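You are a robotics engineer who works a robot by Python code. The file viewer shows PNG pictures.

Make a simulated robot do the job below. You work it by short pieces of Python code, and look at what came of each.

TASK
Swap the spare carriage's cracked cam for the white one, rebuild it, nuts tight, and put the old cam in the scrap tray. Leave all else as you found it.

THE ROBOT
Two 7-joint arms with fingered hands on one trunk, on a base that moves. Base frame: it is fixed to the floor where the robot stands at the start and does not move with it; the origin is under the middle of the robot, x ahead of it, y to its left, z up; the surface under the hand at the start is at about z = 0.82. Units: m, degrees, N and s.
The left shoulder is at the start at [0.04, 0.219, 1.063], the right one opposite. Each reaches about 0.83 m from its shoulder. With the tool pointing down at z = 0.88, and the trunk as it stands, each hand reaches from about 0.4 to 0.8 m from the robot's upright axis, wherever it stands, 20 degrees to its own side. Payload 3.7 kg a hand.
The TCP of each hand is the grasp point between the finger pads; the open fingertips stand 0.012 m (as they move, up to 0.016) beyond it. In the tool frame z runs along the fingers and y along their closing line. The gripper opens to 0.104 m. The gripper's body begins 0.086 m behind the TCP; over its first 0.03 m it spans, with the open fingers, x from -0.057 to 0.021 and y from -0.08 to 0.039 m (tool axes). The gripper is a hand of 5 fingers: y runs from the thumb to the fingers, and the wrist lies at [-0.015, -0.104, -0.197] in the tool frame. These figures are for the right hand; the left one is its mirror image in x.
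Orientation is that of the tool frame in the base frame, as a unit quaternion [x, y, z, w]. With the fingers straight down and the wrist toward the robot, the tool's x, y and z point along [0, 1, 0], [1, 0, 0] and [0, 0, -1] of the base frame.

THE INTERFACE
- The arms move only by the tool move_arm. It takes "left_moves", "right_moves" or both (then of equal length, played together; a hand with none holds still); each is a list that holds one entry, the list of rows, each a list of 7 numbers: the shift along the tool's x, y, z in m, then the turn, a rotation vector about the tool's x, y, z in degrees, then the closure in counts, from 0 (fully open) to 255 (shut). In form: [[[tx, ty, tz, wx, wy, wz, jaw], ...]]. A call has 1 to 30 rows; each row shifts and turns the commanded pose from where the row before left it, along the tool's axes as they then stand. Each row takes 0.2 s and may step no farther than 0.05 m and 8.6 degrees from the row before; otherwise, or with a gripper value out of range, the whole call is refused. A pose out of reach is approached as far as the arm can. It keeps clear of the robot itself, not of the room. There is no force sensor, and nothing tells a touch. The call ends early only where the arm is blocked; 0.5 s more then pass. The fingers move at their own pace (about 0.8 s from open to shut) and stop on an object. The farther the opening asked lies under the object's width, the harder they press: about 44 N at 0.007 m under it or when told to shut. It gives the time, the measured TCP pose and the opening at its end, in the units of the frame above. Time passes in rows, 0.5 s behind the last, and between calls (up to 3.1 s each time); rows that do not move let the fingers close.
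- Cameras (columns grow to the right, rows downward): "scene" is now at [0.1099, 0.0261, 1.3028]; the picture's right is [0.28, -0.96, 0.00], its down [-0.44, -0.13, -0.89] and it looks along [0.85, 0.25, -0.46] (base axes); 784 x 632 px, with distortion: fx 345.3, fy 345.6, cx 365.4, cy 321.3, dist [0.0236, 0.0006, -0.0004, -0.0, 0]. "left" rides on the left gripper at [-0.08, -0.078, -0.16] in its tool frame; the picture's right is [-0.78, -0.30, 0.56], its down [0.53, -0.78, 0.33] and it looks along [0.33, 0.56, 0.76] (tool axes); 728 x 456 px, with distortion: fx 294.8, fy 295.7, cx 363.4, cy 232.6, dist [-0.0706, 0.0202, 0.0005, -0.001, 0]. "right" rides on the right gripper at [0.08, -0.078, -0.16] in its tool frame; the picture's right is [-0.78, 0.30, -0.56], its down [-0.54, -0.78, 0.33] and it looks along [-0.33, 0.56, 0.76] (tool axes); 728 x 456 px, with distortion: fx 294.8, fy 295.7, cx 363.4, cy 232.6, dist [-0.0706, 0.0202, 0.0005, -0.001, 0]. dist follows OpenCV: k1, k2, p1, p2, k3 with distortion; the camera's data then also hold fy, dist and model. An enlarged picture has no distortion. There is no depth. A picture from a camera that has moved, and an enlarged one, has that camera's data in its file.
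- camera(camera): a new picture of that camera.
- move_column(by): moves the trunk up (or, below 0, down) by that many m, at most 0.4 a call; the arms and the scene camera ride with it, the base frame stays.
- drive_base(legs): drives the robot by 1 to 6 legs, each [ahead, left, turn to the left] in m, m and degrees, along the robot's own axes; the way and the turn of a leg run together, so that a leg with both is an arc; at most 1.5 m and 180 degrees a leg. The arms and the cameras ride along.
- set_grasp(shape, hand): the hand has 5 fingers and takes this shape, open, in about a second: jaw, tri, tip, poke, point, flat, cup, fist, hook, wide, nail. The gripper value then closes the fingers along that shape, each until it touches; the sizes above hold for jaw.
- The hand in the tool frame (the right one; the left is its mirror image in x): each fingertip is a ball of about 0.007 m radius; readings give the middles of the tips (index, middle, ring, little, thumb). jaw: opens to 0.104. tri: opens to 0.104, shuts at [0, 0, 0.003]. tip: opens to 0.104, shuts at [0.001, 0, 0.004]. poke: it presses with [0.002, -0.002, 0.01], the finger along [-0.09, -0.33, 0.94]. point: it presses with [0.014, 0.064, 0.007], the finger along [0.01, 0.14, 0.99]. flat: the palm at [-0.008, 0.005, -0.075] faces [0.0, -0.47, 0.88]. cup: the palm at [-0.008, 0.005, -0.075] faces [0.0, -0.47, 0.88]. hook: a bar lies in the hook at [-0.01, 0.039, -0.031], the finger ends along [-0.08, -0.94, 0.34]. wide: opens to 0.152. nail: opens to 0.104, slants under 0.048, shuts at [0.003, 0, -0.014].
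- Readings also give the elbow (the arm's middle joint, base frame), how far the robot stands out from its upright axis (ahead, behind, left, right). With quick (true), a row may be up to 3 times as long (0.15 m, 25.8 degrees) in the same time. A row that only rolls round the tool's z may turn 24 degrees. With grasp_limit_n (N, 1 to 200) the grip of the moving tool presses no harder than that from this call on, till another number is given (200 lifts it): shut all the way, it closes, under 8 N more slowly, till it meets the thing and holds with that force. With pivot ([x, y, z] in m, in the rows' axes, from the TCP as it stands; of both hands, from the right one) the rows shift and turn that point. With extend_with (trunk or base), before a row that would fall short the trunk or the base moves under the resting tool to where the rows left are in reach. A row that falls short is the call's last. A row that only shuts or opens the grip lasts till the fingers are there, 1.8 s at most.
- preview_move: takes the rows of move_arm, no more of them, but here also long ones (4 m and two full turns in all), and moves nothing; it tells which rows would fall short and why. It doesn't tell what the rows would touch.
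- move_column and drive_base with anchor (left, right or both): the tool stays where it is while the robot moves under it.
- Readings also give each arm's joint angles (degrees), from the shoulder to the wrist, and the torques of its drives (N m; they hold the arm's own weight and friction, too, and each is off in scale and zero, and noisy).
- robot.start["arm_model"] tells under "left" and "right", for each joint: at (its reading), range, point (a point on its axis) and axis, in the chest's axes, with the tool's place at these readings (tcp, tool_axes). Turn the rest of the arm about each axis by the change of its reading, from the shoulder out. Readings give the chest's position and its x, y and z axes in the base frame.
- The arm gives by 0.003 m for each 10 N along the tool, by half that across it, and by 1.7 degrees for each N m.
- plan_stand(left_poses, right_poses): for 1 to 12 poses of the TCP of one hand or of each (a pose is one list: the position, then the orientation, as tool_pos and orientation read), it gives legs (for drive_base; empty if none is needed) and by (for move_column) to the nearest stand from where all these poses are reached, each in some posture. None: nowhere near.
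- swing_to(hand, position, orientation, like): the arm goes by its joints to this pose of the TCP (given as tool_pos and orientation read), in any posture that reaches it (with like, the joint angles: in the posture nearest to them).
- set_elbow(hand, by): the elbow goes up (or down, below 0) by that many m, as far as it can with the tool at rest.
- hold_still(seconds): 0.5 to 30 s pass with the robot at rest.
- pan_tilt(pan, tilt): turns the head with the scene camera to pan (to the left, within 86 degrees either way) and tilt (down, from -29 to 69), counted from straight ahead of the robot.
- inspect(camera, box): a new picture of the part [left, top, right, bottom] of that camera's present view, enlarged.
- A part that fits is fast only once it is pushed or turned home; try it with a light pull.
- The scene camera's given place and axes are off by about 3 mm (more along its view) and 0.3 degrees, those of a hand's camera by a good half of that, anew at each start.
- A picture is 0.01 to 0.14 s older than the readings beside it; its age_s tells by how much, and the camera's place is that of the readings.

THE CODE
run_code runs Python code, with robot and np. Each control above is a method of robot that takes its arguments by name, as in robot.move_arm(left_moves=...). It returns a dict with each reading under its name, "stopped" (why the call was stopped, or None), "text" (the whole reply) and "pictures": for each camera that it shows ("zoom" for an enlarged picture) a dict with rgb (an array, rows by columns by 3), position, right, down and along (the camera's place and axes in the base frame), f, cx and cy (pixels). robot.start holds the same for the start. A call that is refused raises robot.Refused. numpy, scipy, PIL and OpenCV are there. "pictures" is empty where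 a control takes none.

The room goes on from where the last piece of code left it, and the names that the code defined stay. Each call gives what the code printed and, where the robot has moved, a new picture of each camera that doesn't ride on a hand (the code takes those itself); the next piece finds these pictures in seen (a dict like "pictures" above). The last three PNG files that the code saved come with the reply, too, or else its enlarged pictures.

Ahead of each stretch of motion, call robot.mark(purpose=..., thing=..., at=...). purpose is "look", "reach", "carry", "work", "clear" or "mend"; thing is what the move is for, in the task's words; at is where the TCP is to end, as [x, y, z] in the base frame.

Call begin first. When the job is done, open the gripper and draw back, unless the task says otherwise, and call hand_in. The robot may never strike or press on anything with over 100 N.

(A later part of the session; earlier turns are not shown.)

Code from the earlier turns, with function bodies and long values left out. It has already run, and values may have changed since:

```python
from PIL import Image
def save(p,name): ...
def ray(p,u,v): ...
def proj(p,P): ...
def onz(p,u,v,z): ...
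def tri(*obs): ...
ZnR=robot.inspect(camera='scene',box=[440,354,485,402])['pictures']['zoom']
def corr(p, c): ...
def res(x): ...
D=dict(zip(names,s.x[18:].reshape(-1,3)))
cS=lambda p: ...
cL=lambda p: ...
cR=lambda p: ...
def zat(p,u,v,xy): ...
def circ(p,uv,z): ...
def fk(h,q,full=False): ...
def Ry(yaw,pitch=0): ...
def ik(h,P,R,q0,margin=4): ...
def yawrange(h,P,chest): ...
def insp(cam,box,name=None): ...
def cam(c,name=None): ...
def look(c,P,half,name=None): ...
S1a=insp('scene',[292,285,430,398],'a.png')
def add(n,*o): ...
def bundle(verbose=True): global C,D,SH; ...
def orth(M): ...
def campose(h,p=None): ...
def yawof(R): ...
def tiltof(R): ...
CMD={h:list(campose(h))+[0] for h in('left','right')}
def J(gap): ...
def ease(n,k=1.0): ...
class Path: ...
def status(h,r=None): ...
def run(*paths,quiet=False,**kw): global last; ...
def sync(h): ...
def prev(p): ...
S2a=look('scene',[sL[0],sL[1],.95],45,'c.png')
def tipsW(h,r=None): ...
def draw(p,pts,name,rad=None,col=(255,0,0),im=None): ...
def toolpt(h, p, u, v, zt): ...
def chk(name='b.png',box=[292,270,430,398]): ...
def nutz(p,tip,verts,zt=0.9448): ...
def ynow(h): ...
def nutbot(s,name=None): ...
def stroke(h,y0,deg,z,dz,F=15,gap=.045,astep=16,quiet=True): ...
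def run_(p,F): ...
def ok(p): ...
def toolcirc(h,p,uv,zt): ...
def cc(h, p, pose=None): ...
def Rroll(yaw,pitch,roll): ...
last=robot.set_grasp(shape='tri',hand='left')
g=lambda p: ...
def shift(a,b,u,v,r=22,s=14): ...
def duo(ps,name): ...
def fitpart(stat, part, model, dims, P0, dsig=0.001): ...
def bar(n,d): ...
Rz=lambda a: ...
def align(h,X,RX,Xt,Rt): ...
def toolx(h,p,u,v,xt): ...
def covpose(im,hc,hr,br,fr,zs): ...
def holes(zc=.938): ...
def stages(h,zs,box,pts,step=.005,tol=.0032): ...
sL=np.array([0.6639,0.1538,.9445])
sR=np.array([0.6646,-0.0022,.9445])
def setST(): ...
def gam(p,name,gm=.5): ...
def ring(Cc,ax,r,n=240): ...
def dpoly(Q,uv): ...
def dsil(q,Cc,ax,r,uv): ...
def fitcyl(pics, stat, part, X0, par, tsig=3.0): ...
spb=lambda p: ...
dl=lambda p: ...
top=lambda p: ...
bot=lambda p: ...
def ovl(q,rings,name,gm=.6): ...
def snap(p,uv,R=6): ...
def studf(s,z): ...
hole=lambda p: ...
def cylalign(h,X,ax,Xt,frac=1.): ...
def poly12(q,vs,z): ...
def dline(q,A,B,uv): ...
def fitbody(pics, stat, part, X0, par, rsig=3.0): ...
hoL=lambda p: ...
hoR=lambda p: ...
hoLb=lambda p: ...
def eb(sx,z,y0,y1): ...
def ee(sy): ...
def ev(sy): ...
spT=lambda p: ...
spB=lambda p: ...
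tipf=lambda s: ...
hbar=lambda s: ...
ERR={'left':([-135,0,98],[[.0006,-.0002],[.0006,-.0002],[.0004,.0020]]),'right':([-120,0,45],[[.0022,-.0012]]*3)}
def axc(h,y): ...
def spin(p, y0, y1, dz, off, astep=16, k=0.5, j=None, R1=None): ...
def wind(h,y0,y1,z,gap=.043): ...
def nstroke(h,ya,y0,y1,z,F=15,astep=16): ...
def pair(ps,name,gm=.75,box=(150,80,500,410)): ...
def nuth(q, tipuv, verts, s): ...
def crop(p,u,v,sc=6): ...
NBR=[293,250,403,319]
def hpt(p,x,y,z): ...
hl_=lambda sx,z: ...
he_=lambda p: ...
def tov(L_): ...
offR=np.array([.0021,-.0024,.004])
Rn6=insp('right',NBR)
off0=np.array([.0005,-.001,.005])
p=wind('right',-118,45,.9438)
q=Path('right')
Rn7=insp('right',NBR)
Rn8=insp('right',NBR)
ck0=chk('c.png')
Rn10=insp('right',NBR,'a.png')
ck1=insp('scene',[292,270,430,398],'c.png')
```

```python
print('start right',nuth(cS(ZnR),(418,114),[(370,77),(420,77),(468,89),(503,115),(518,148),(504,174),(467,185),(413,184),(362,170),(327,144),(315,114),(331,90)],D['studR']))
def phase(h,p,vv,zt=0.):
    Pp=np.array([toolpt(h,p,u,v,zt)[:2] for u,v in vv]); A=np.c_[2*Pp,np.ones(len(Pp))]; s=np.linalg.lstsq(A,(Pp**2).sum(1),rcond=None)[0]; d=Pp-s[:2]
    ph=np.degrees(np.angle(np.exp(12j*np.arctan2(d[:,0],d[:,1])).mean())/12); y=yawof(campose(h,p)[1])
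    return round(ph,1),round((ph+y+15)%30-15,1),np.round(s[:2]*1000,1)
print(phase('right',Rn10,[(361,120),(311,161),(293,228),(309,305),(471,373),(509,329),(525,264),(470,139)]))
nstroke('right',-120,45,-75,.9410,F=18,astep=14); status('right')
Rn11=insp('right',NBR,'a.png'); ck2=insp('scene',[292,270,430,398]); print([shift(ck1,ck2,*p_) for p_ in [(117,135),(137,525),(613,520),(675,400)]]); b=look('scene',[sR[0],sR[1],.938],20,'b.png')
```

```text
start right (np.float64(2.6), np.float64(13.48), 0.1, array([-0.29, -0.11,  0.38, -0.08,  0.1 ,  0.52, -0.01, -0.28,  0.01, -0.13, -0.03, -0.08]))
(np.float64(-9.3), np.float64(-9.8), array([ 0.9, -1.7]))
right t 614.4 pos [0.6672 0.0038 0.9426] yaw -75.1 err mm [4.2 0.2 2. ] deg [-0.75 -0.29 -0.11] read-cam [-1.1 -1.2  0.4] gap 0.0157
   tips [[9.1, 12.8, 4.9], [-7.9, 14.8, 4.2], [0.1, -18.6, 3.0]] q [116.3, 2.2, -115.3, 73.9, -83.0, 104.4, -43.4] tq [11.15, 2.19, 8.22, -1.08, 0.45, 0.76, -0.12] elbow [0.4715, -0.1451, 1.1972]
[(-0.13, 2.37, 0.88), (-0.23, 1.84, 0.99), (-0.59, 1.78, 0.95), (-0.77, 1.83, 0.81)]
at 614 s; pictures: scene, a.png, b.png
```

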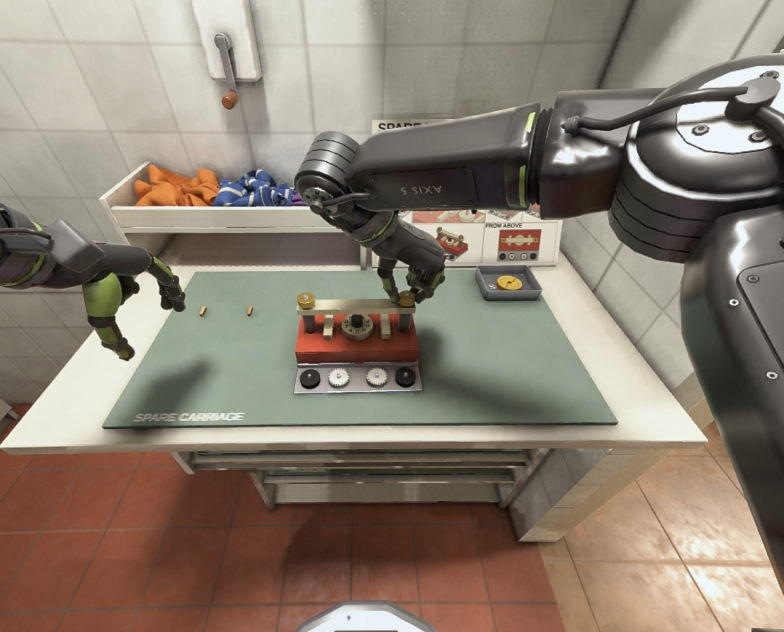

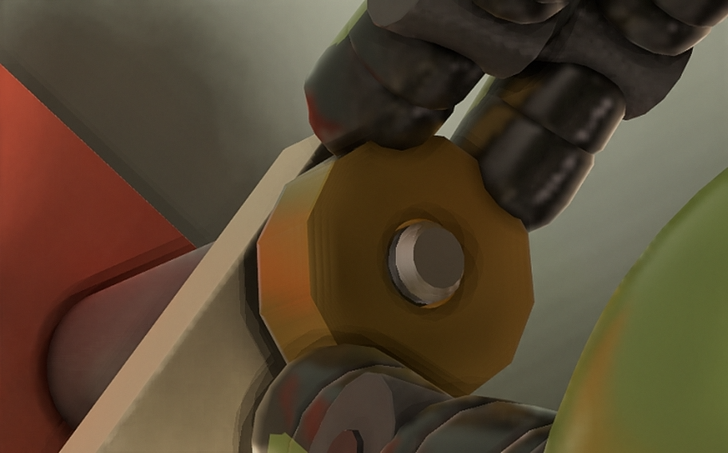

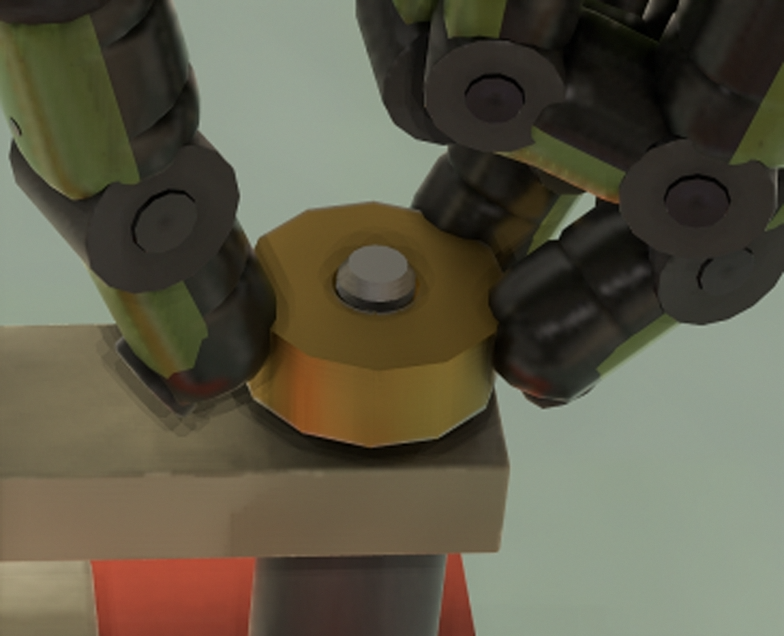

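```python
print('now',nuth(cS(b),(378,263),[(374,202),(310,210),(263,238),(302,354),(366,368),(435,360),(486,331)],sR))
print(phase('right',Rn11,[(371,141),(441,135),(527,227),(534,301),(513,365),(468,398),(312,288),(307,216),(333,160)],.001))
S1full=S1a; print(S1a['f'])
now=look('scene',sR,70); u0,v0=proj(cS(S1a),D['studR']); u1,v1=proj(cS(now),sR); print(now['f'])
Image.fromarray(np.concatenate([crop(S1a,u0,v0+1,6),crop(now,u1,v1+1,6*S1a['f']/now['f'])],1)).save('a.png')
```

```text
now (np.float64(2.7), np.float64(13.15), -6.2, array([ 0.1 ,  0.05, -0.06,  0.56,  0.11, -0.33, -0.44]))
(np.float64(11.9), np.float64(-3.2), array([-1.4, -2.3]))
1948.0
1938.6
at 614 s; pictures: a.png
```

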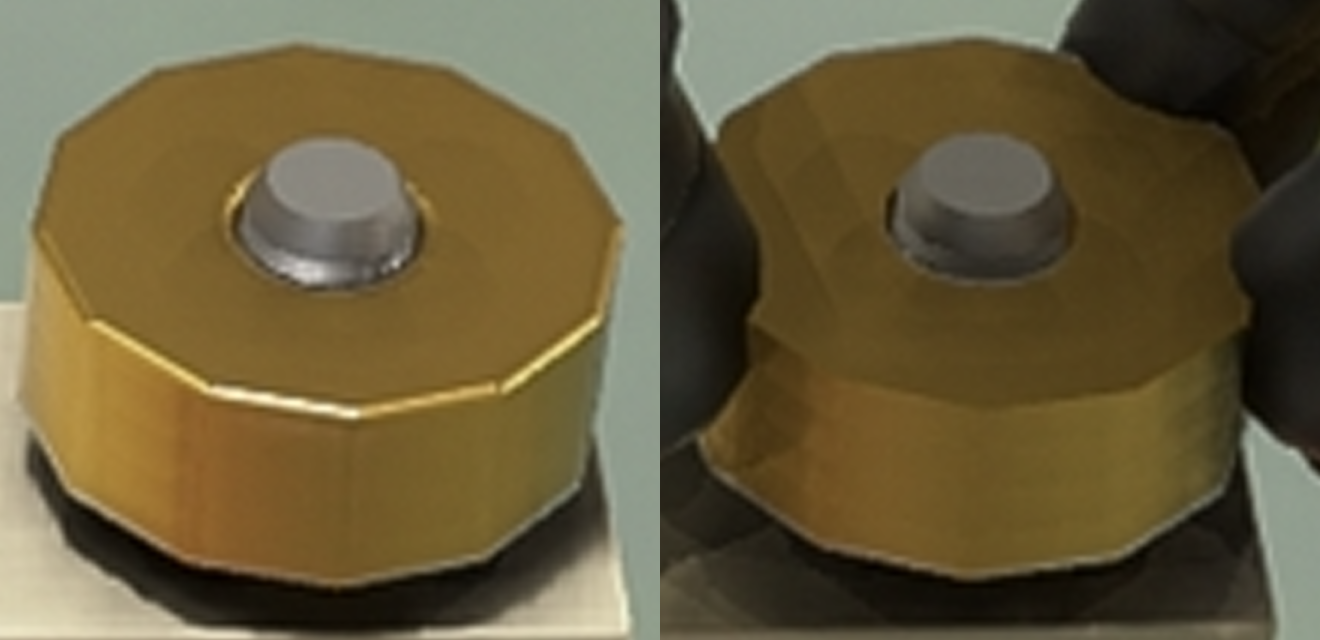

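```python
off0=np.array([.0003,-.0012,.005])
run_(wind('right',-75,39.5,.9397).wait(1),25); status('right')
t0=insp('right',NBR); ck0=insp('scene',[292,270,430,398]); s0=look('scene',[sR[0],sR[1],.938],20)
run_(spin(Path('right'),39.5,14.5,0,off0,astep=8),25); status('right')
t1=insp('right',NBR); ck1=insp('scene',[292,270,430,398]); CP=[(117,135),(137,525),(613,520),(70,405)]; print([shift(ck0,ck1,*p_) for p_ in CP]); s1=look('scene',[sR[0],sR[1],.938],20)
pair([t0,t1],'a.png',box=(220,80,580,420),gm=.6); pair([s0,s1],'b.png',box=(200,150,560,520))
```

```text
right t 619.3 pos [0.665  0.0055 0.9425] yaw 39.6 err mm [-0.6  0.8  2.8] deg [ 0.24 -0.12  0.09] read-cam [-0.1  1.6 -0.9] gap 0.0164
   tips [[7.6, 12.3, 4.6], [-10.0, 14.0, 4.5], [1.2, -20.1, 3.5]] q [112.9, 35.4, -106.7, 99.5, -88.5, 49.9, -152.5] tq [10.44, 2.16, 9.98, -1.8, -0.63, -0.35, -0.11] elbow [0.4329, -0.3148, 1.164]
right t 620.8 pos [0.6665 0.0064 0.9424] yaw 14.6 err mm [1.7 1.9 2.7] deg [ 0.14 -0.2   0.12] read-cam [-1.5  0.7 -0.8] gap 0.0145
   tips [[10.0, 11.6, 4.0], [-7.4, 14.1, 4.5], [-1.3, -18.5, 1.0]] q [118.6, 30.2, -112.0, 103.9, -101.5, 58.1, -114.9] tq [10.42, 1.85, 8.64, -0.67, -0.53, 0.43, -0.02] elbow [0.4349, -0.2939, 1.1882]
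[(0.66, -3.09, 0.91), (0.45, -1.83, 0.97), (2.03, -1.81, 0.98), (0.36, -2.27, 0.98)]
at 621 s; pictures: scene, a.png, b.png
```

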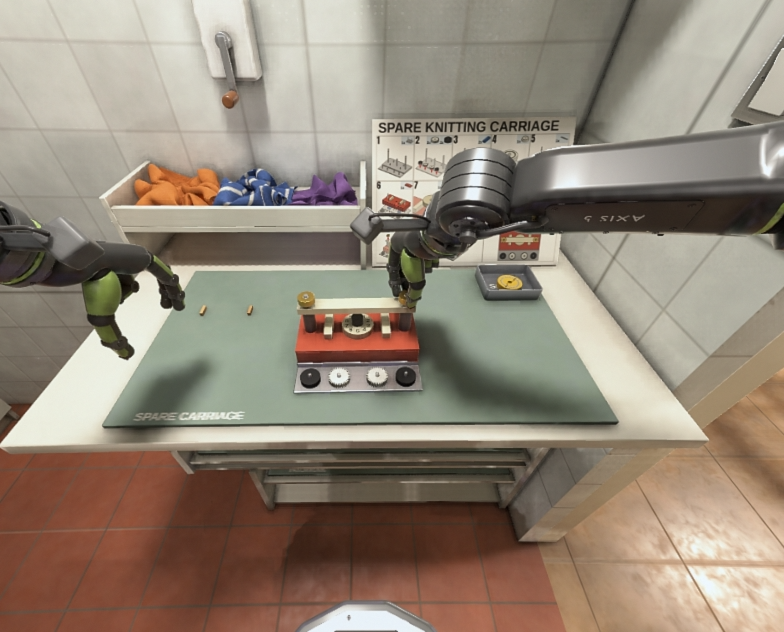

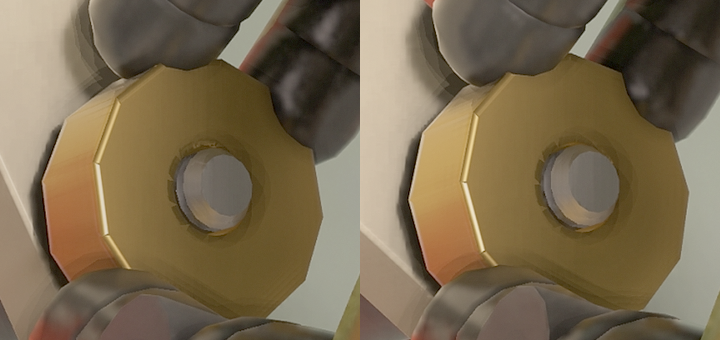

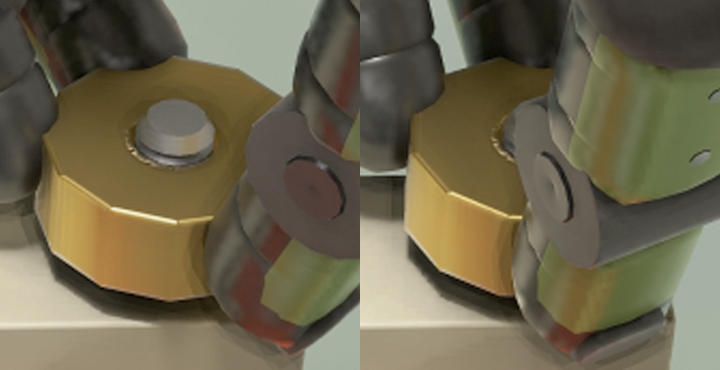

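```python
def o_(vv,dx=220,dy=80): return [(u+dx,v+dy) for u,v in vv]
print(phase('right',t0,o_([(160,65),(117,99),(98,163),(108,234),(322,216),(307,279),(219,58)])))
print(phase('right',t1,o_([(120,116),(105,181),(123,251),(329,193),(321,259),(210,54)])))
run_(spin(Path('right'),14.5,2.5,0,off0,astep=8),25); status('right')
t2=insp('right',NBR); ck2=insp('scene',[292,270,430,398]); print([shift(ck1,ck2,*p_) for p_ in CP]); s2=look('scene',[sR[0],sR[1],.938],20)
pair([t1,t2],'a.png',box=(220,80,580,420),gm=.6); pair([s1,s2],'b.png',box=(200,150,560,520))
```

```text
(np.float64(-12.6), np.float64(-3.0), array([-2.1, -2.7]))
(np.float64(-4.5), np.float64(10.1), array([-2.8, -2.2]))
right t 621.6 pos [0.6675 0.0068 0.9421] yaw 2.5 err mm [3.1 2.3 2.4] deg [ 0.07 -0.12  0.02] read-cam [-1.1  1.  -0.8] gap 0.0146
   tips [[9.9, 11.4, 3.3], [-9.6, 15.3, 3.6], [1.2, -17.4, 2.3]] q [119.7, 26.6, -112.8, 103.6, -103.3, 64.9, -101.0] tq [10.53, 1.58, 8.12, -0.54, -0.01, 0.55, 0.04] elbow [0.4388, -0.2753, 1.2017]
[(-0.07, 0.06, 0.97), (0.02, 0.17, 0.99), (-0.01, 0.15, 0.98), (-0.12, 0.13, 0.99)]
at 622 s; pictures: scene, a.png, b.png
```

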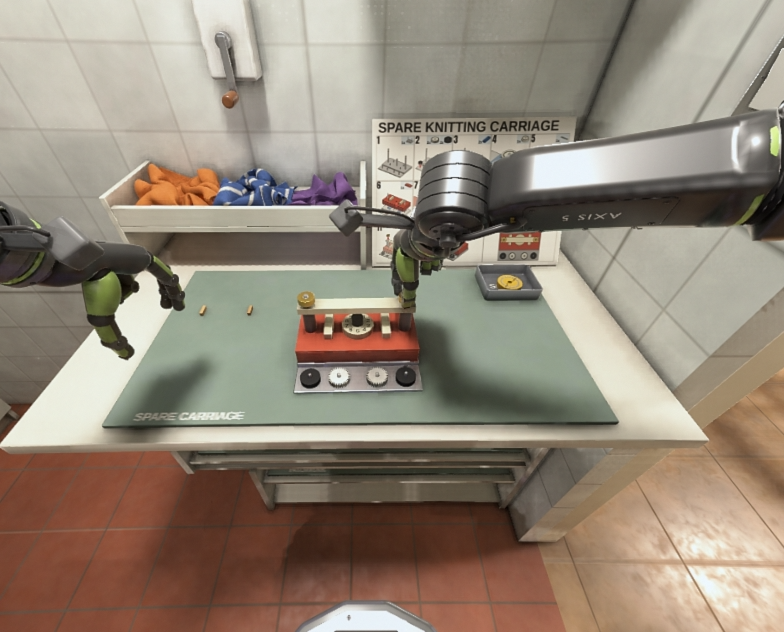

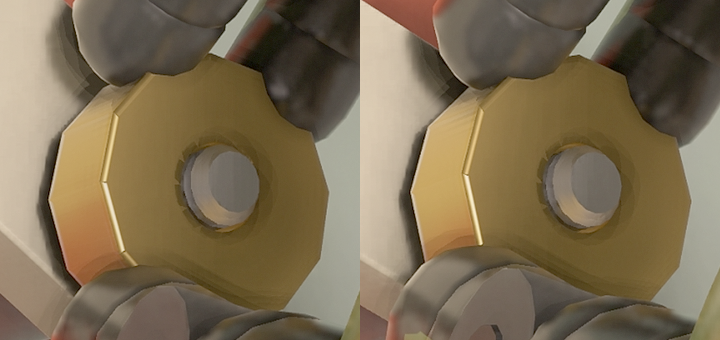

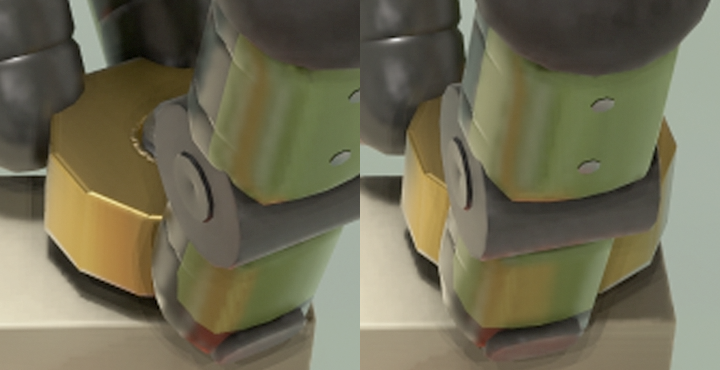

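```python
print(phase('right',t2,o_([(121,110),(106,175),(122,245),(331,201),(321,266),(217,54)])))
run_(spin(Path('right'),2.5,-11.5,0,off0,astep=8),25); status('right')
t3=insp('right',NBR); ck3=insp('scene',[292,270,430,398]); print([shift(ck2,ck3,*p_) for p_ in CP]); s3=look('scene',[sR[0],sR[1],.938],20)
pair([t2,t3],'a.png',box=(220,80,580,420),gm=.6); pair([s2,s3],'b.png',box=(200,150,560,520))
```

```text
(np.float64(-7.3), np.float64(-4.8), array([-3. , -2.1]))
right t 622.4 pos [0.666  0.0075 0.9407] yaw -11.0 err mm [1.8 3.3 1. ] deg [-0.05 -0.36  0.49] read-cam [-1.1 -0.8  0.4] gap 0.0146
   tips [[9.9, 11.4, 3.3], [-16.2, 12.0, 3.5], [1.0, -16.7, 2.5]] q [120.5, 22.3, -113.4, 102.3, -103.0, 72.7, -87.1] tq [11.31, 3.41, 7.99, -1.66, -0.48, 1.21, 0.0] elbow [0.4435, -0.254, 1.207]
[(1.02, -0.14, 0.96), (0.87, -0.05, 0.99), (0.88, 0.15, 0.97), (0.94, -0.05, 1.0)]
at 622 s; pictures: scene, a.png, b.png
```

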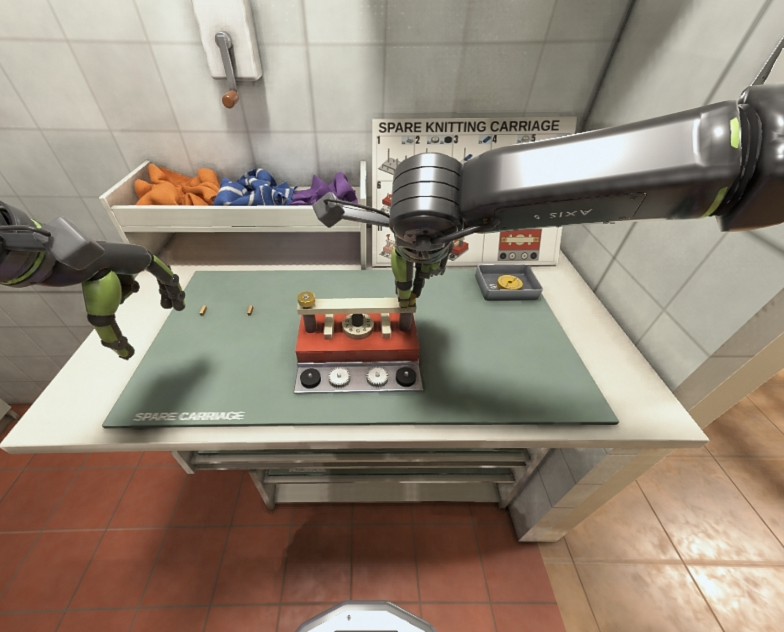

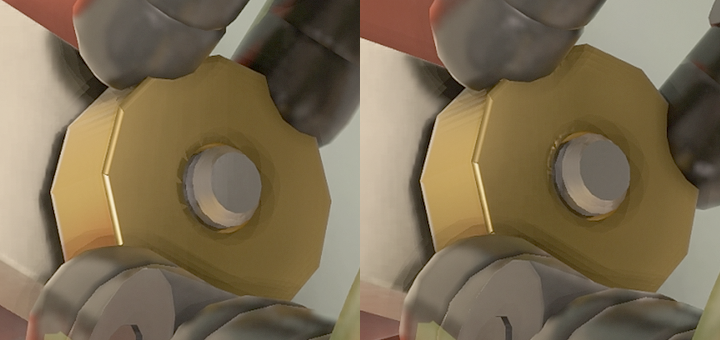

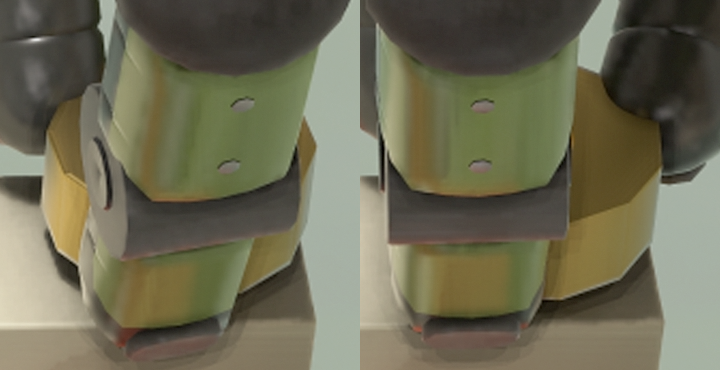

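```python
print(phase('right',t3,o_([(128,101),(114,163),(130,233),(338,189),(328,254),(223,43),(279,67)])))
off1=np.array([-.001,-.0012,.005])
run_(spin(Path('right'),-11.5,-21.5,0,off1,astep=6),25); status('right')
t4=insp('right',NBR); ck4=insp('scene',[292,270,430,398]); print([shift(ck3,ck4,*p_) for p_ in CP]); s4=look('scene',[sR[0],sR[1],.938],20)
pair([t3,t4],'a.png',box=(220,80,580,420),gm=.6); pair([s3,s4],'b.png',box=(200,150,560,520))
```

```text
(np.float64(-6.7), np.float64(12.3), array([-3.3, -0.6]))
right t 623.5 pos [0.6674 0.0051 0.9417] yaw -21.7 err mm [ 2.9 -0.1  2. ] deg [-0.46 -0.39 -0.2 ] read-cam [-0.7 -2.   0.4] gap 0.0157
   tips [[7.7, 12.7, 4.4], [-7.0, 15.3, 4.1], [-2.4, -19.7, 1.8]] q [120.5, 18.3, -113.8, 99.0, -100.7, 78.9, -78.6] tq [11.27, 0.84, 11.57, -0.62, -0.12, -1.02, 0.11] elbow [0.45, -0.2323, 1.211]
[(-1.95, 0.02, 0.95), (-1.77, -0.19, 0.99), (-1.91, -0.24, 0.94), (-1.77, -0.05, 1.0)]
at 623 s; pictures: scene, a.png, b.png
```

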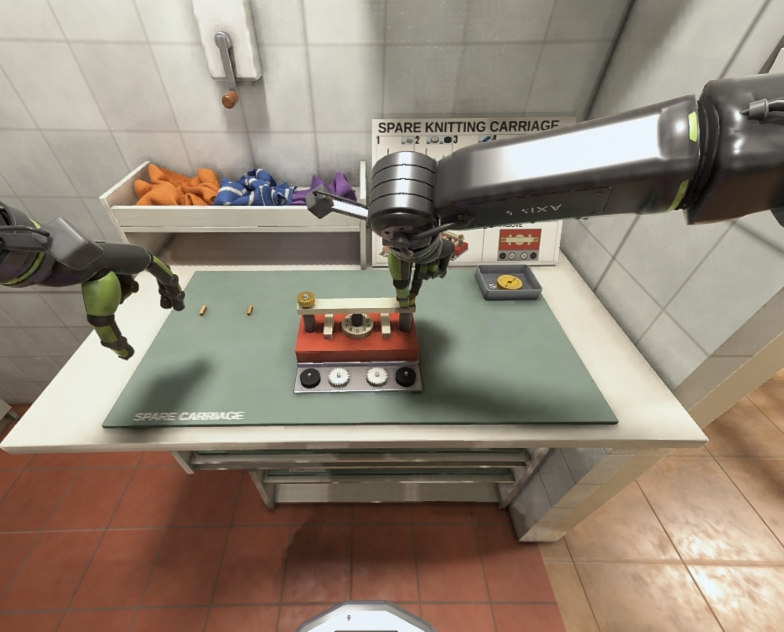

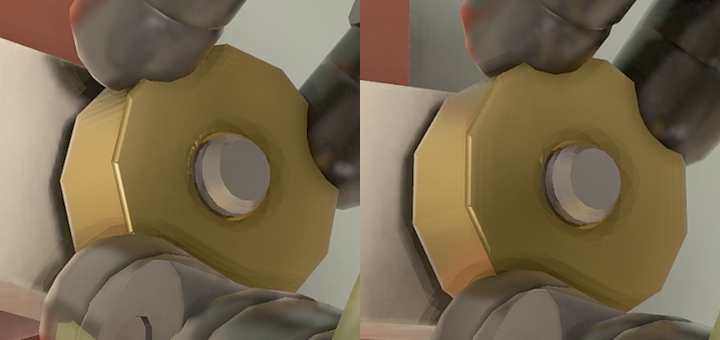

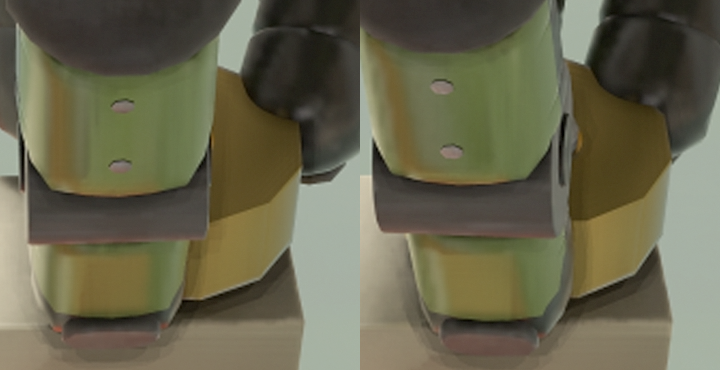

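```python
print(phase('right',t4,o_([(109,137),(107,207),(324,155),(326,228),(305,287),(233,58),(163,62)])))
run_(spin(Path('right'),-21.5,-41.5,0,np.array([-.0003,-.0012,.005]),astep=7),24); status('right')
t5=insp('right',NBR); ck5=insp('scene',[292,270,430,398]); print([shift(ck4,ck5,*p_) for p_ in CP]); s5=look('scene',[sR[0],sR[1],.938],20)
pair([t4,t5],'a.png',box=(220,80,580,420),gm=.6); pair([s4,s5],'b.png',box=(200,150,560,520))
```

```text
(np.float64(9.9), np.float64(-11.8), array([-2.7, -2.1]))
right t 624.7 pos [0.6676 0.0033 0.9424] yaw -41.6 err mm [ 3.4 -0.9  2.7] deg [-0.34 -0.06 -0.06] read-cam [-2.   0.6 -1.5] gap 0.0142
   tips [[8.9, 12.4, 3.8], [-3.8, 14.8, 4.0], [-6.6, -19.2, 2.0]] q [120.5, 11.6, -115.2, 91.7, -94.0, 88.3, -64.1] tq [10.28, 0.99, 10.41, -0.11, 0.59, -0.05, 0.04] elbow [0.4588, -0.197, 1.2146]
[(-2.09, 2.14, 0.86), (-1.78, 2.21, 0.98), (-1.77, 2.11, 0.97), (-1.6, 1.99, 0.99)]
at 625 s; pictures: scene, a.png, b.png
```

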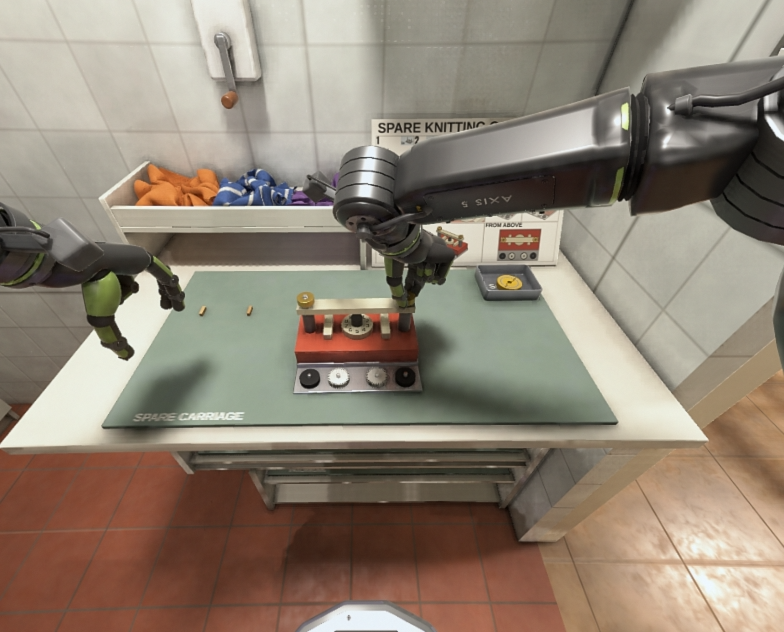

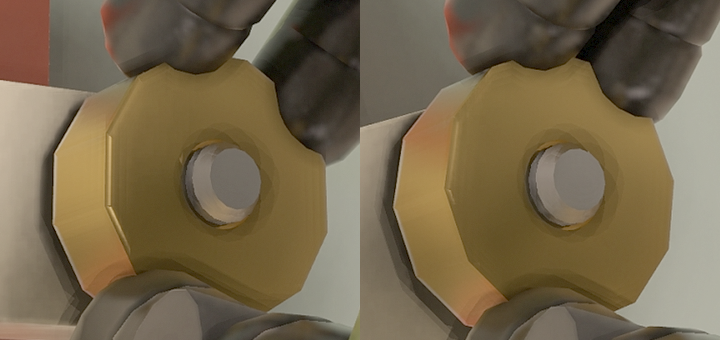

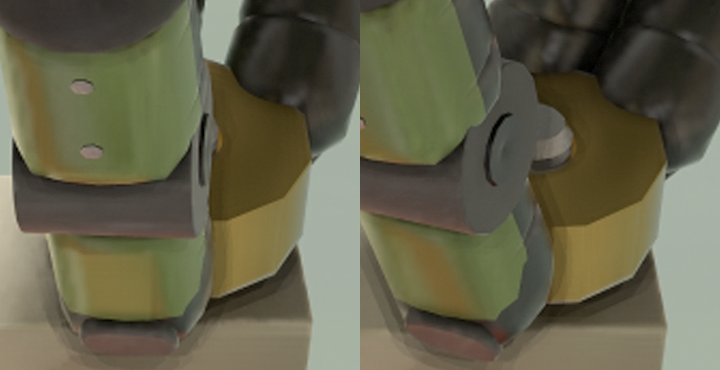

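```python
run_(Path('right').grip(J(.043)).wait(1),20); status('right')
t6=insp('right',NBR); gam(t6,'b.png',.6); s6=look('scene',[sR[0],sR[1],.938],20,'c.png')
now=look('scene',sR,70); u0,v0=proj(cS(S1a),D['studR']); u1,v1=proj(cS(now),sR)
Image.fromarray(np.concatenate([crop(S1a,u0,v0+1,6),crop(now,u1,v1+1,6*S1a['f']/now['f'])],1)).save('a.png')
```

```text
right t 626.2 pos [0.6644 0.0065 0.9422] yaw -41.3 err mm [0.3 2.4 2.5] deg [-0.18  0.21  0.19] read-cam [-0.7  1.2  0.1] gap 0.0441
   tips [[8.8, 28.2, 4.0], [-9.3, 28.9, 4.1], [-0.1, -29.9, 2.6]] q [120.4, 11.4, -115.0, 91.6, -93.7, 88.3, -64.2] tq [11.0, 4.01, 7.72, -1.26, -0.72, 0.45, -0.04] elbow [0.4569, -0.1909, 1.2152]
at 626 s; pictures: scene, b.png, c.png, a.png
```

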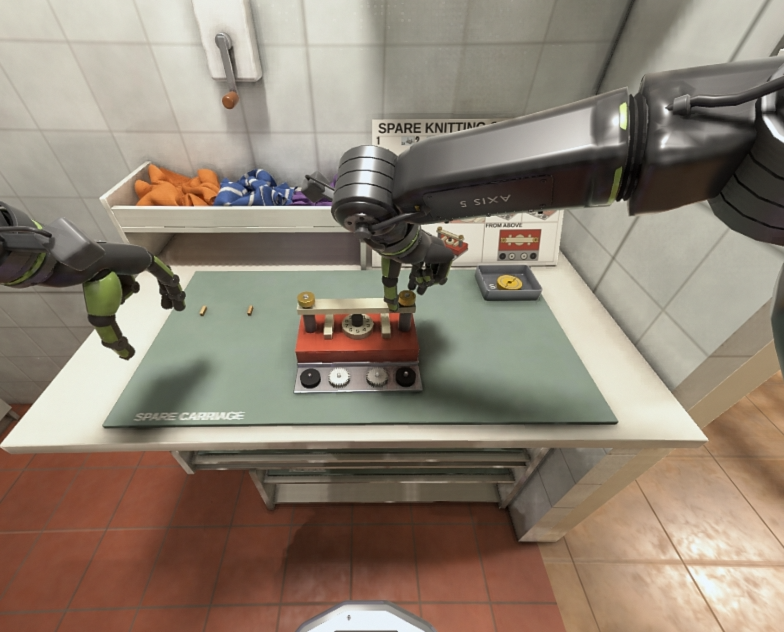

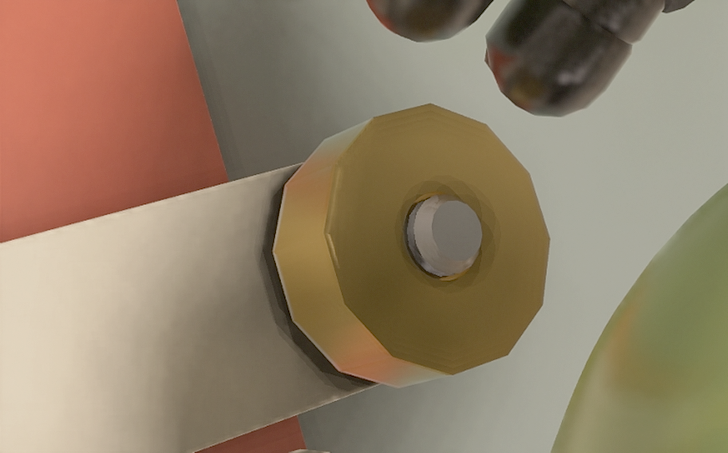

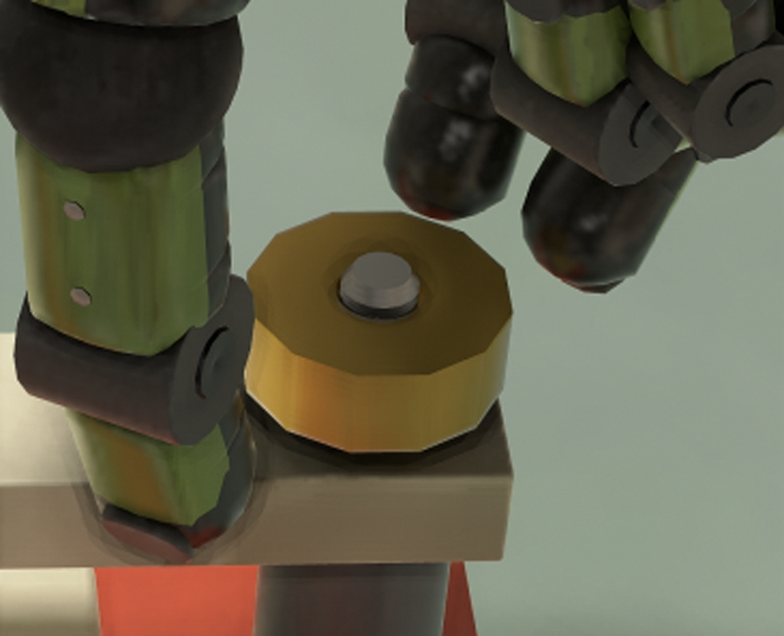

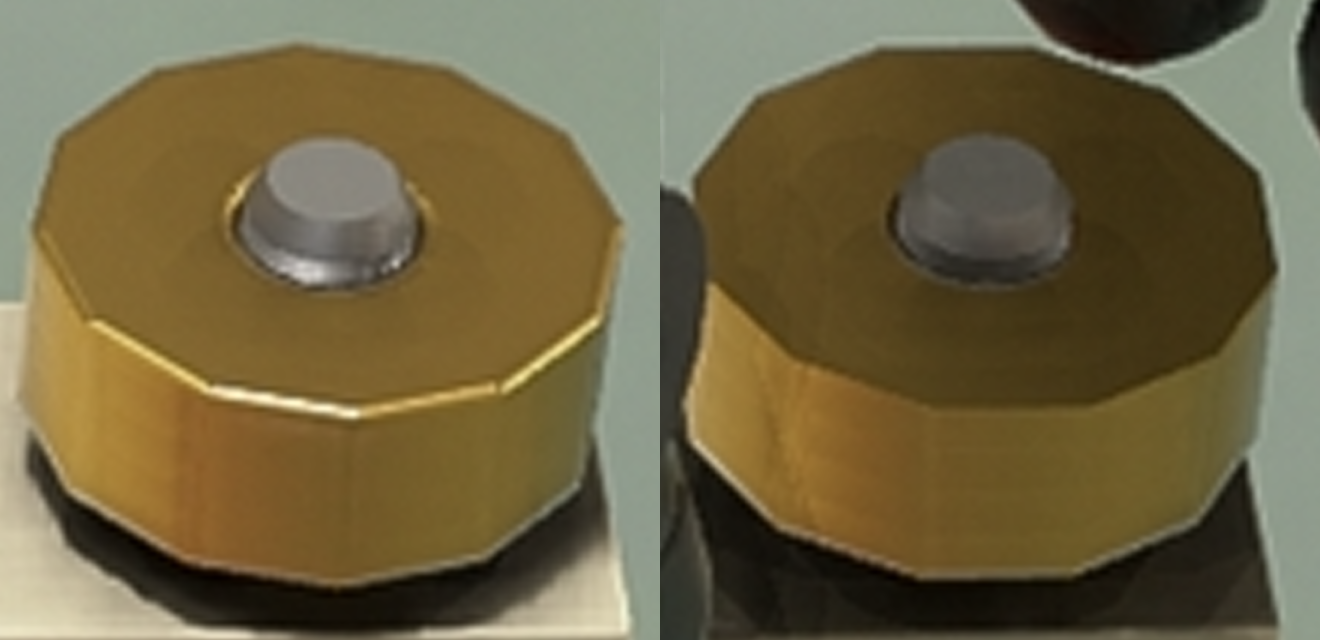

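```python
vv=[(431,103),(486,123),(528,173),(550,238),(542,305),(508,355),(453,374),(392,357),(345,303),(326,233),(336,165),(372,118)]
for zt in (-.001,0,.001,.002): print(zt,toolcirc('right',t6,vv,zt),phase('right',t6,vv,zt))
print('now',nuth(cS(s6),(380,270),[(333,211),(402,212),(463,231),(504,269),(513,312),(488,352),(431,374),(358,375),(293,354),(247,271),(278,233)],sR))
print(onz(cS(s6),380,270,.9445),sR, CMD['right'][0], last['right_tool_pos'])
```

```text
-0.001 (array([-1.14,  0.26]), np.float64(26.76)) (np.float64(-2.9), np.float64(-14.2), array([-1.1,  0.3]))
0 (array([-1.65,  0.75]), np.float64(26.93)) (np.float64(-2.9), np.float64(-14.2), array([-1.7,  0.7]))
0.001 (array([-2.16,  1.24]), np.float64(27.1)) (np.float64(-2.9), np.float64(-14.2), array([-2.2,  1.2]))
0.002 (array([-2.67,  1.73]), np.float64(27.27)) (np.float64(-2.9), np.float64(-14.2), array([-2.7,  1.7]))
now (np.float64(2.82), np.float64(13.52), -14.3, array([ 0.02, -0.1 ,  0.17,  0.08,  0.14,  0.34, -0.03, -0.17, -0.07, -0.17, -0.21]))
[0.6646 0.0041 0.9445] [0.6649 0.0039 0.9445] [0.6642 0.0042 0.9397] [0.6637, 0.0077, 0.9423]
at 626 s; pictures: none, as the robot has not moved
```

```python
P,R=CMD['right'][:2]; e=sR[:2]-(P+R@np.array([-.0019,.001,0]))[:2]; print(e*1000)
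ERR['right']=([-120,45],[list(e),list(e)]); off0=np.array([0,-.0011,.005])
p=Path('right'); spin(p,-41.5,-29.3,-.0012,off0,astep=8,k=0); p.grip(255).wait(2)
run_(p,22); status('right')
t0=insp('right',NBR); ck0=insp('scene',[292,270,430,398]); s0=look('scene',[sR[0],sR[1],.938],20)
run_(spin(Path('right'),-29.3,-47.3,0,off0,astep=7),22); status('right')
t1=insp('right',NBR); ck1=insp('scene',[292,270,430,398]); print([shift(ck0,ck1,*p_) for p_ in CP]); s1=look('scene',[sR[0],sR[1],.938],20)
pair([t0,t1],'a.png',box=(220,80,580,420),gm=.6); pair([s0,s1],'b.png',box=(200,150,560,520))
```

```text
[1.2125 1.8561]
right t 628.9 pos [0.6647 0.0026 0.9405] yaw -29.2 err mm [0. 1. 2.] deg [-0.47 -0.16  0.06] read-cam [0.6 1.8 0.4] gap 0.0192
   tips [[8.1, 15.7, 5.1], [-8.2, 14.7, 3.9], [-0.3, -19.2, 2.7]] q [120.8, 15.8, -114.7, 96.9, -98.3, 82.2, -72.6] tq [10.64, 3.24, 7.47, -1.59, -0.76, 0.5, 0.04] elbow [0.4517, -0.2172, 1.2169]
right t 630.9 pos [0.666  0.0035 0.9411] yaw -46.9 err mm [1.6 2.2 2.6] deg [-0.05 -0.06  0.41] read-cam [-1.2 -0.3 -0.7] gap 0.0156
   tips [[8.9, 14.9, 3.8], [-9.0, 14.0, 3.8], [-2.5, -18.0, 2.4]] q [119.7, 10.3, -115.0, 89.5, -92.4, 91.1, -60.4] tq [10.91, 2.54, 8.25, -2.03, -1.11, -0.15, 0.16] elbow [0.4581, -0.1891, 1.211]
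[(-1.34, -0.16, 0.87), (-1.25, -0.77, 0.98), (-1.76, -0.82, 0.99), (-1.14, -0.44, 0.98)]
at 631 s; pictures: scene, a.png, b.png
```

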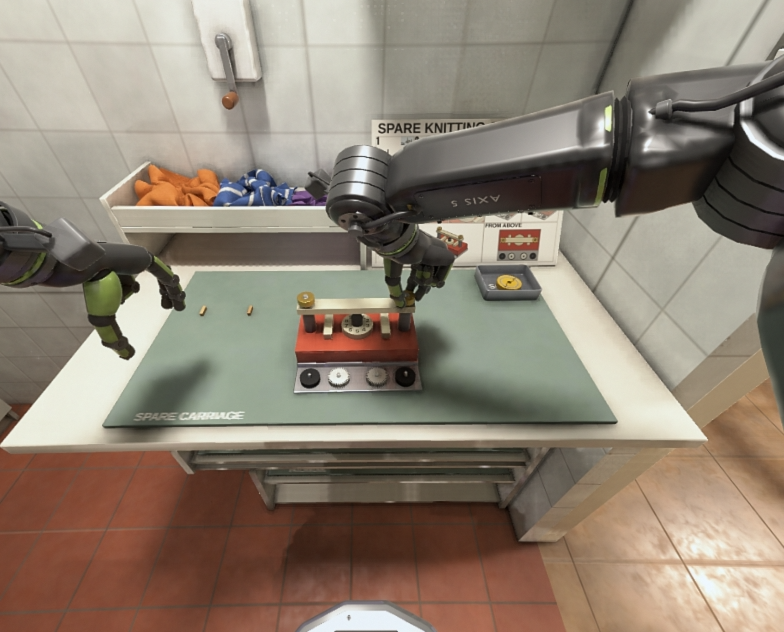

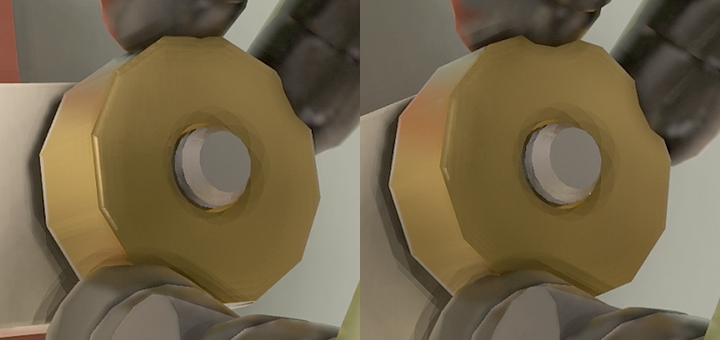

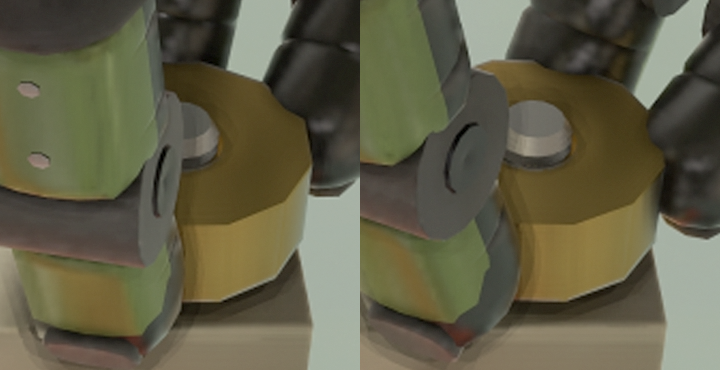

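```python
print(phase('right',t1,o_([(90,104),(82,169),(103,236),(311,170),(305,228),(277,281),(215,40),(274,80)])))
run_(spin(Path('right').wait(1),-47.3,-59.3,0,off0,astep=6),27); status('right')
t2=insp('right',NBR); ck2=insp('scene',[292,270,430,398]); print([shift(ck1,ck2,*p_) for p_ in CP]); s2=look('scene',[sR[0],sR[1],.938],20)
pair([t1,t2],'a.png',box=(220,80,580,420),gm=.6); pair([s1,s2],'b.png',box=(200,150,560,520))
```

```text
(np.float64(0.5), np.float64(13.6), array([ 0.1, -1.6]))
right t 632.2 pos [0.6639 0.0033 0.9388] yaw -58.9 err mm [-0.3  2.1  0.3] deg [-0.25  0.13  0.38] read-cam [ 0.3 -0.6  1.5] gap 0.0144
   tips [[8.5, 14.9, 4.1], [-8.0, 14.4, 2.5], [-2.3, -18.0, 1.6]] q [118.5, 6.7, -115.3, 83.4, -88.1, 96.7, -53.1] tq [11.4, 3.86, 8.25, -1.91, -1.61, -0.58, 0.29] elbow [0.4639, -0.1674, 1.2088]
[(0.62, -0.14, 0.9), (0.52, -0.35, 0.97), (0.21, -0.58, 0.98), (0.73, -0.37, 0.98)]
at 632 s; pictures: scene, a.png, b.png
```

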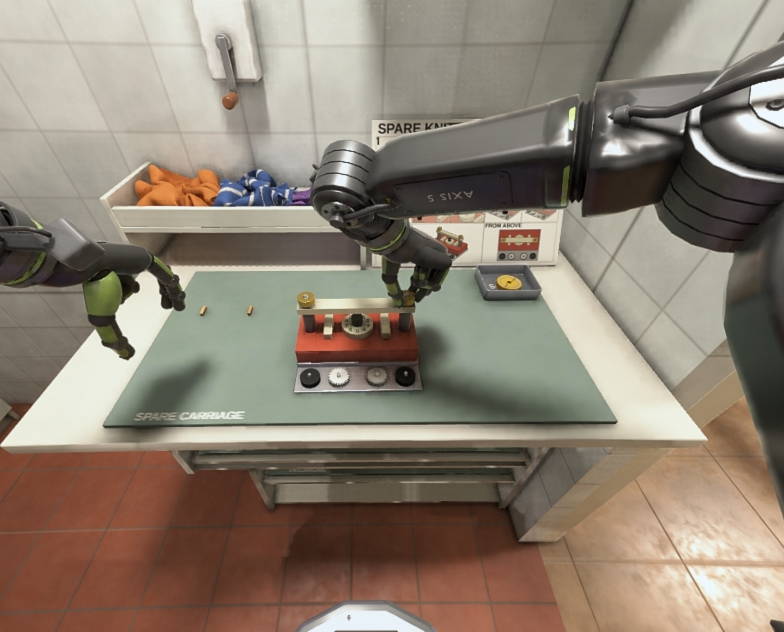

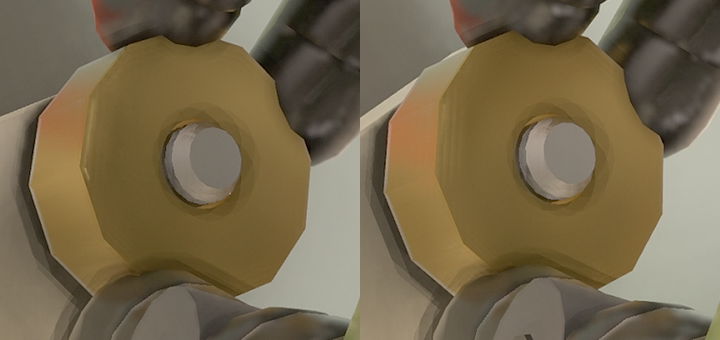

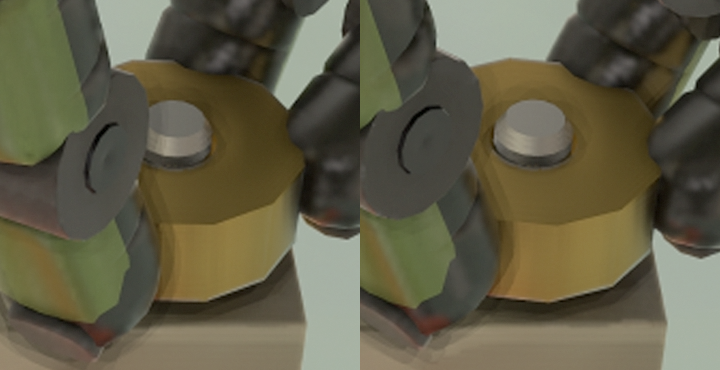

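```python
print(phase('right',t2,o_([(81,113),(76,180),(101,244),(301,140),(302,214),(275,271),(152,31)])))
run_(spin(Path('right'),-59.3,-69.3,0,off0,astep=5),27); status('right')
t3=insp('right',NBR); ck3=insp('scene',[292,270,430,398]); print([shift(ck2,ck3,*p_) for p_ in CP]); s3=look('scene',[sR[0],sR[1],.938],20)
pair([t2,t3],'a.png',box=(220,80,580,420),gm=.6); pair([s2,s3],'b.png',box=(200,150,560,520))
```

```text
(np.float64(6.5), np.float64(7.5), array([ 0.9, -1.5]))
right t 633.2 pos [0.6632 0.0027 0.9411] yaw -68.6 err mm [-0.9  1.7  2.6] deg [-0.26  0.05  0.7 ] read-cam [ 0.4  0.8 -0.2] gap 0.0145
   tips [[8.4, 15.3, 2.6], [-8.3, 12.3, 2.8], [-2.0, -18.1, 2.1]] q [117.4, 4.1, -115.5, 78.2, -84.6, 101.0, -47.0] tq [11.16, 3.65, 7.96, -2.71, -1.63, -0.42, 0.41] elbow [0.4692, -0.1547, 1.2]
[(0.74, -0.03, 0.87), (0.77, -0.06, 0.99), (0.87, 0.13, 0.98), (0.87, -0.02, 1.0)]
at 633 s; pictures: scene, a.png, b.png
```

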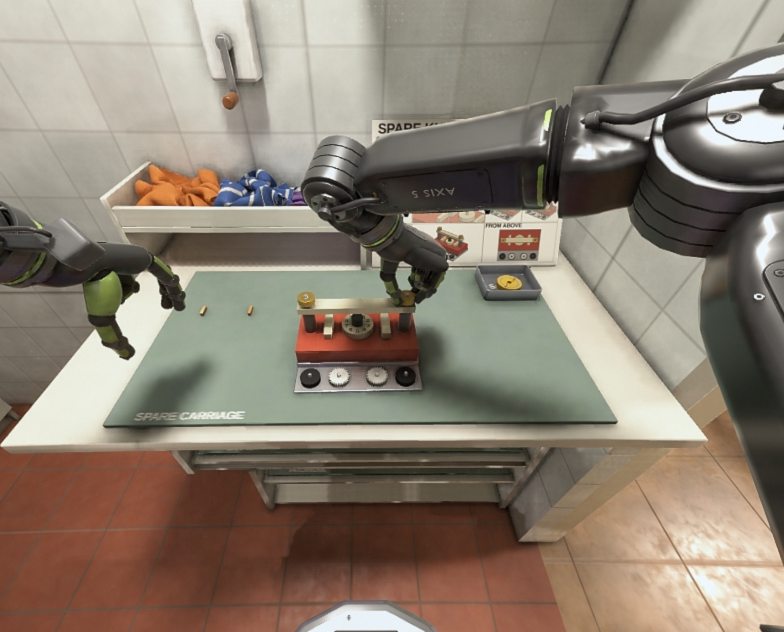

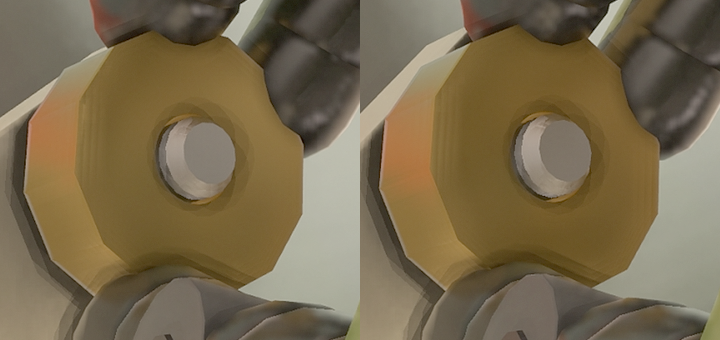

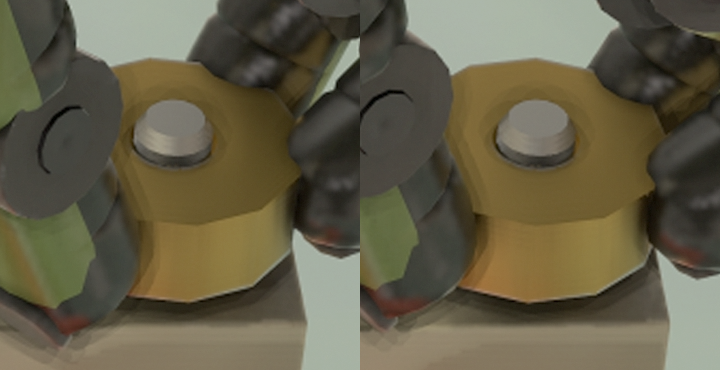

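```python
run_(Path('right').grip(J(.05)).wait(1),20); status('right')
s7=look('scene',[sR[0],sR[1],.938],20,'c.png')
nowR=look('scene',sR,70); u0,v0=proj(cS(S1a),D['studR']); u1,v1=proj(cS(nowR),sR)
A1,B1=crop(S1a,u0,v0+1,6),crop(nowR,u1,v1+1,6*S1a['f']/nowR['f'])
nowL=look('scene',sL,45); u0,v0=proj(cS(S2a),D['studL']); u1,v1=proj(cS(nowL),sL)
A2,B2=crop(S2a,u0,v0+1,4),crop(nowL,u1,v1+1,4)
Image.fromarray(np.concatenate([A1,B1],1)).save('a.png')
def edge(im,u,v,w=14,R=14,ch=None):
    pr=im[v-R:v+R+1,u-w:u+w+1].astype(float).mean(1); d=np.linalg.norm(np.diff(pr,axis=0),axis=1); d=np.maximum(d-.35*d.max(),0); return v-R+.5+(d*np.arange(len(d))).sum()/d.sum()
def find(im,u,v,**k): return edge(im,u,int(round(edge(im,u,v,**k))),**k)
for n,im_,pts in (('R start',A1,[(328,138),(298,45),(345,588)]),('R now',B1,[(326,134),(315,42),(318,584)]),('L start',A2,[(333,136),(365,40),(328,596)]),('L now',B2,[(333,133),(358,38),(340,595)])):
    e=[find(im_,u,v,w=8) for u,v in pts]; print(n,np.round(e,1),'nut mid below tip',round((e[1]+e[2])/2-e[0],1))
```

```text
right t 635.6 pos [0.6634 0.0027 0.9409] yaw -69.1 err mm [-0.7  1.6  2.4] deg [-0.15 -0.19  0.16] read-cam [ 0.1  0.2 -0.8] gap 0.051
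   tips [[8.4, 32.4, 2.9], [-9.5, 32.9, 4.0], [0.1, -32.9, 3.0]] q [117.4, 4.1, -115.5, 78.2, -84.5, 101.1, -46.5] tq [11.51, 4.49, 7.37, -1.45, -0.51, 0.64, 0.01] elbow [0.4698, -0.1557, 1.201]
R start [138.5  44.  585.1] nut mid below tip 176.0
R now [131.6  40.5 581.4] nut mid below tip 179.4
L start [135.1  39.  598.5] nut mid below tip 183.7
L now [132.5  37.4 595.4] nut mid below tip 183.9
at 636 s; pictures: scene, c.png, a.png
```

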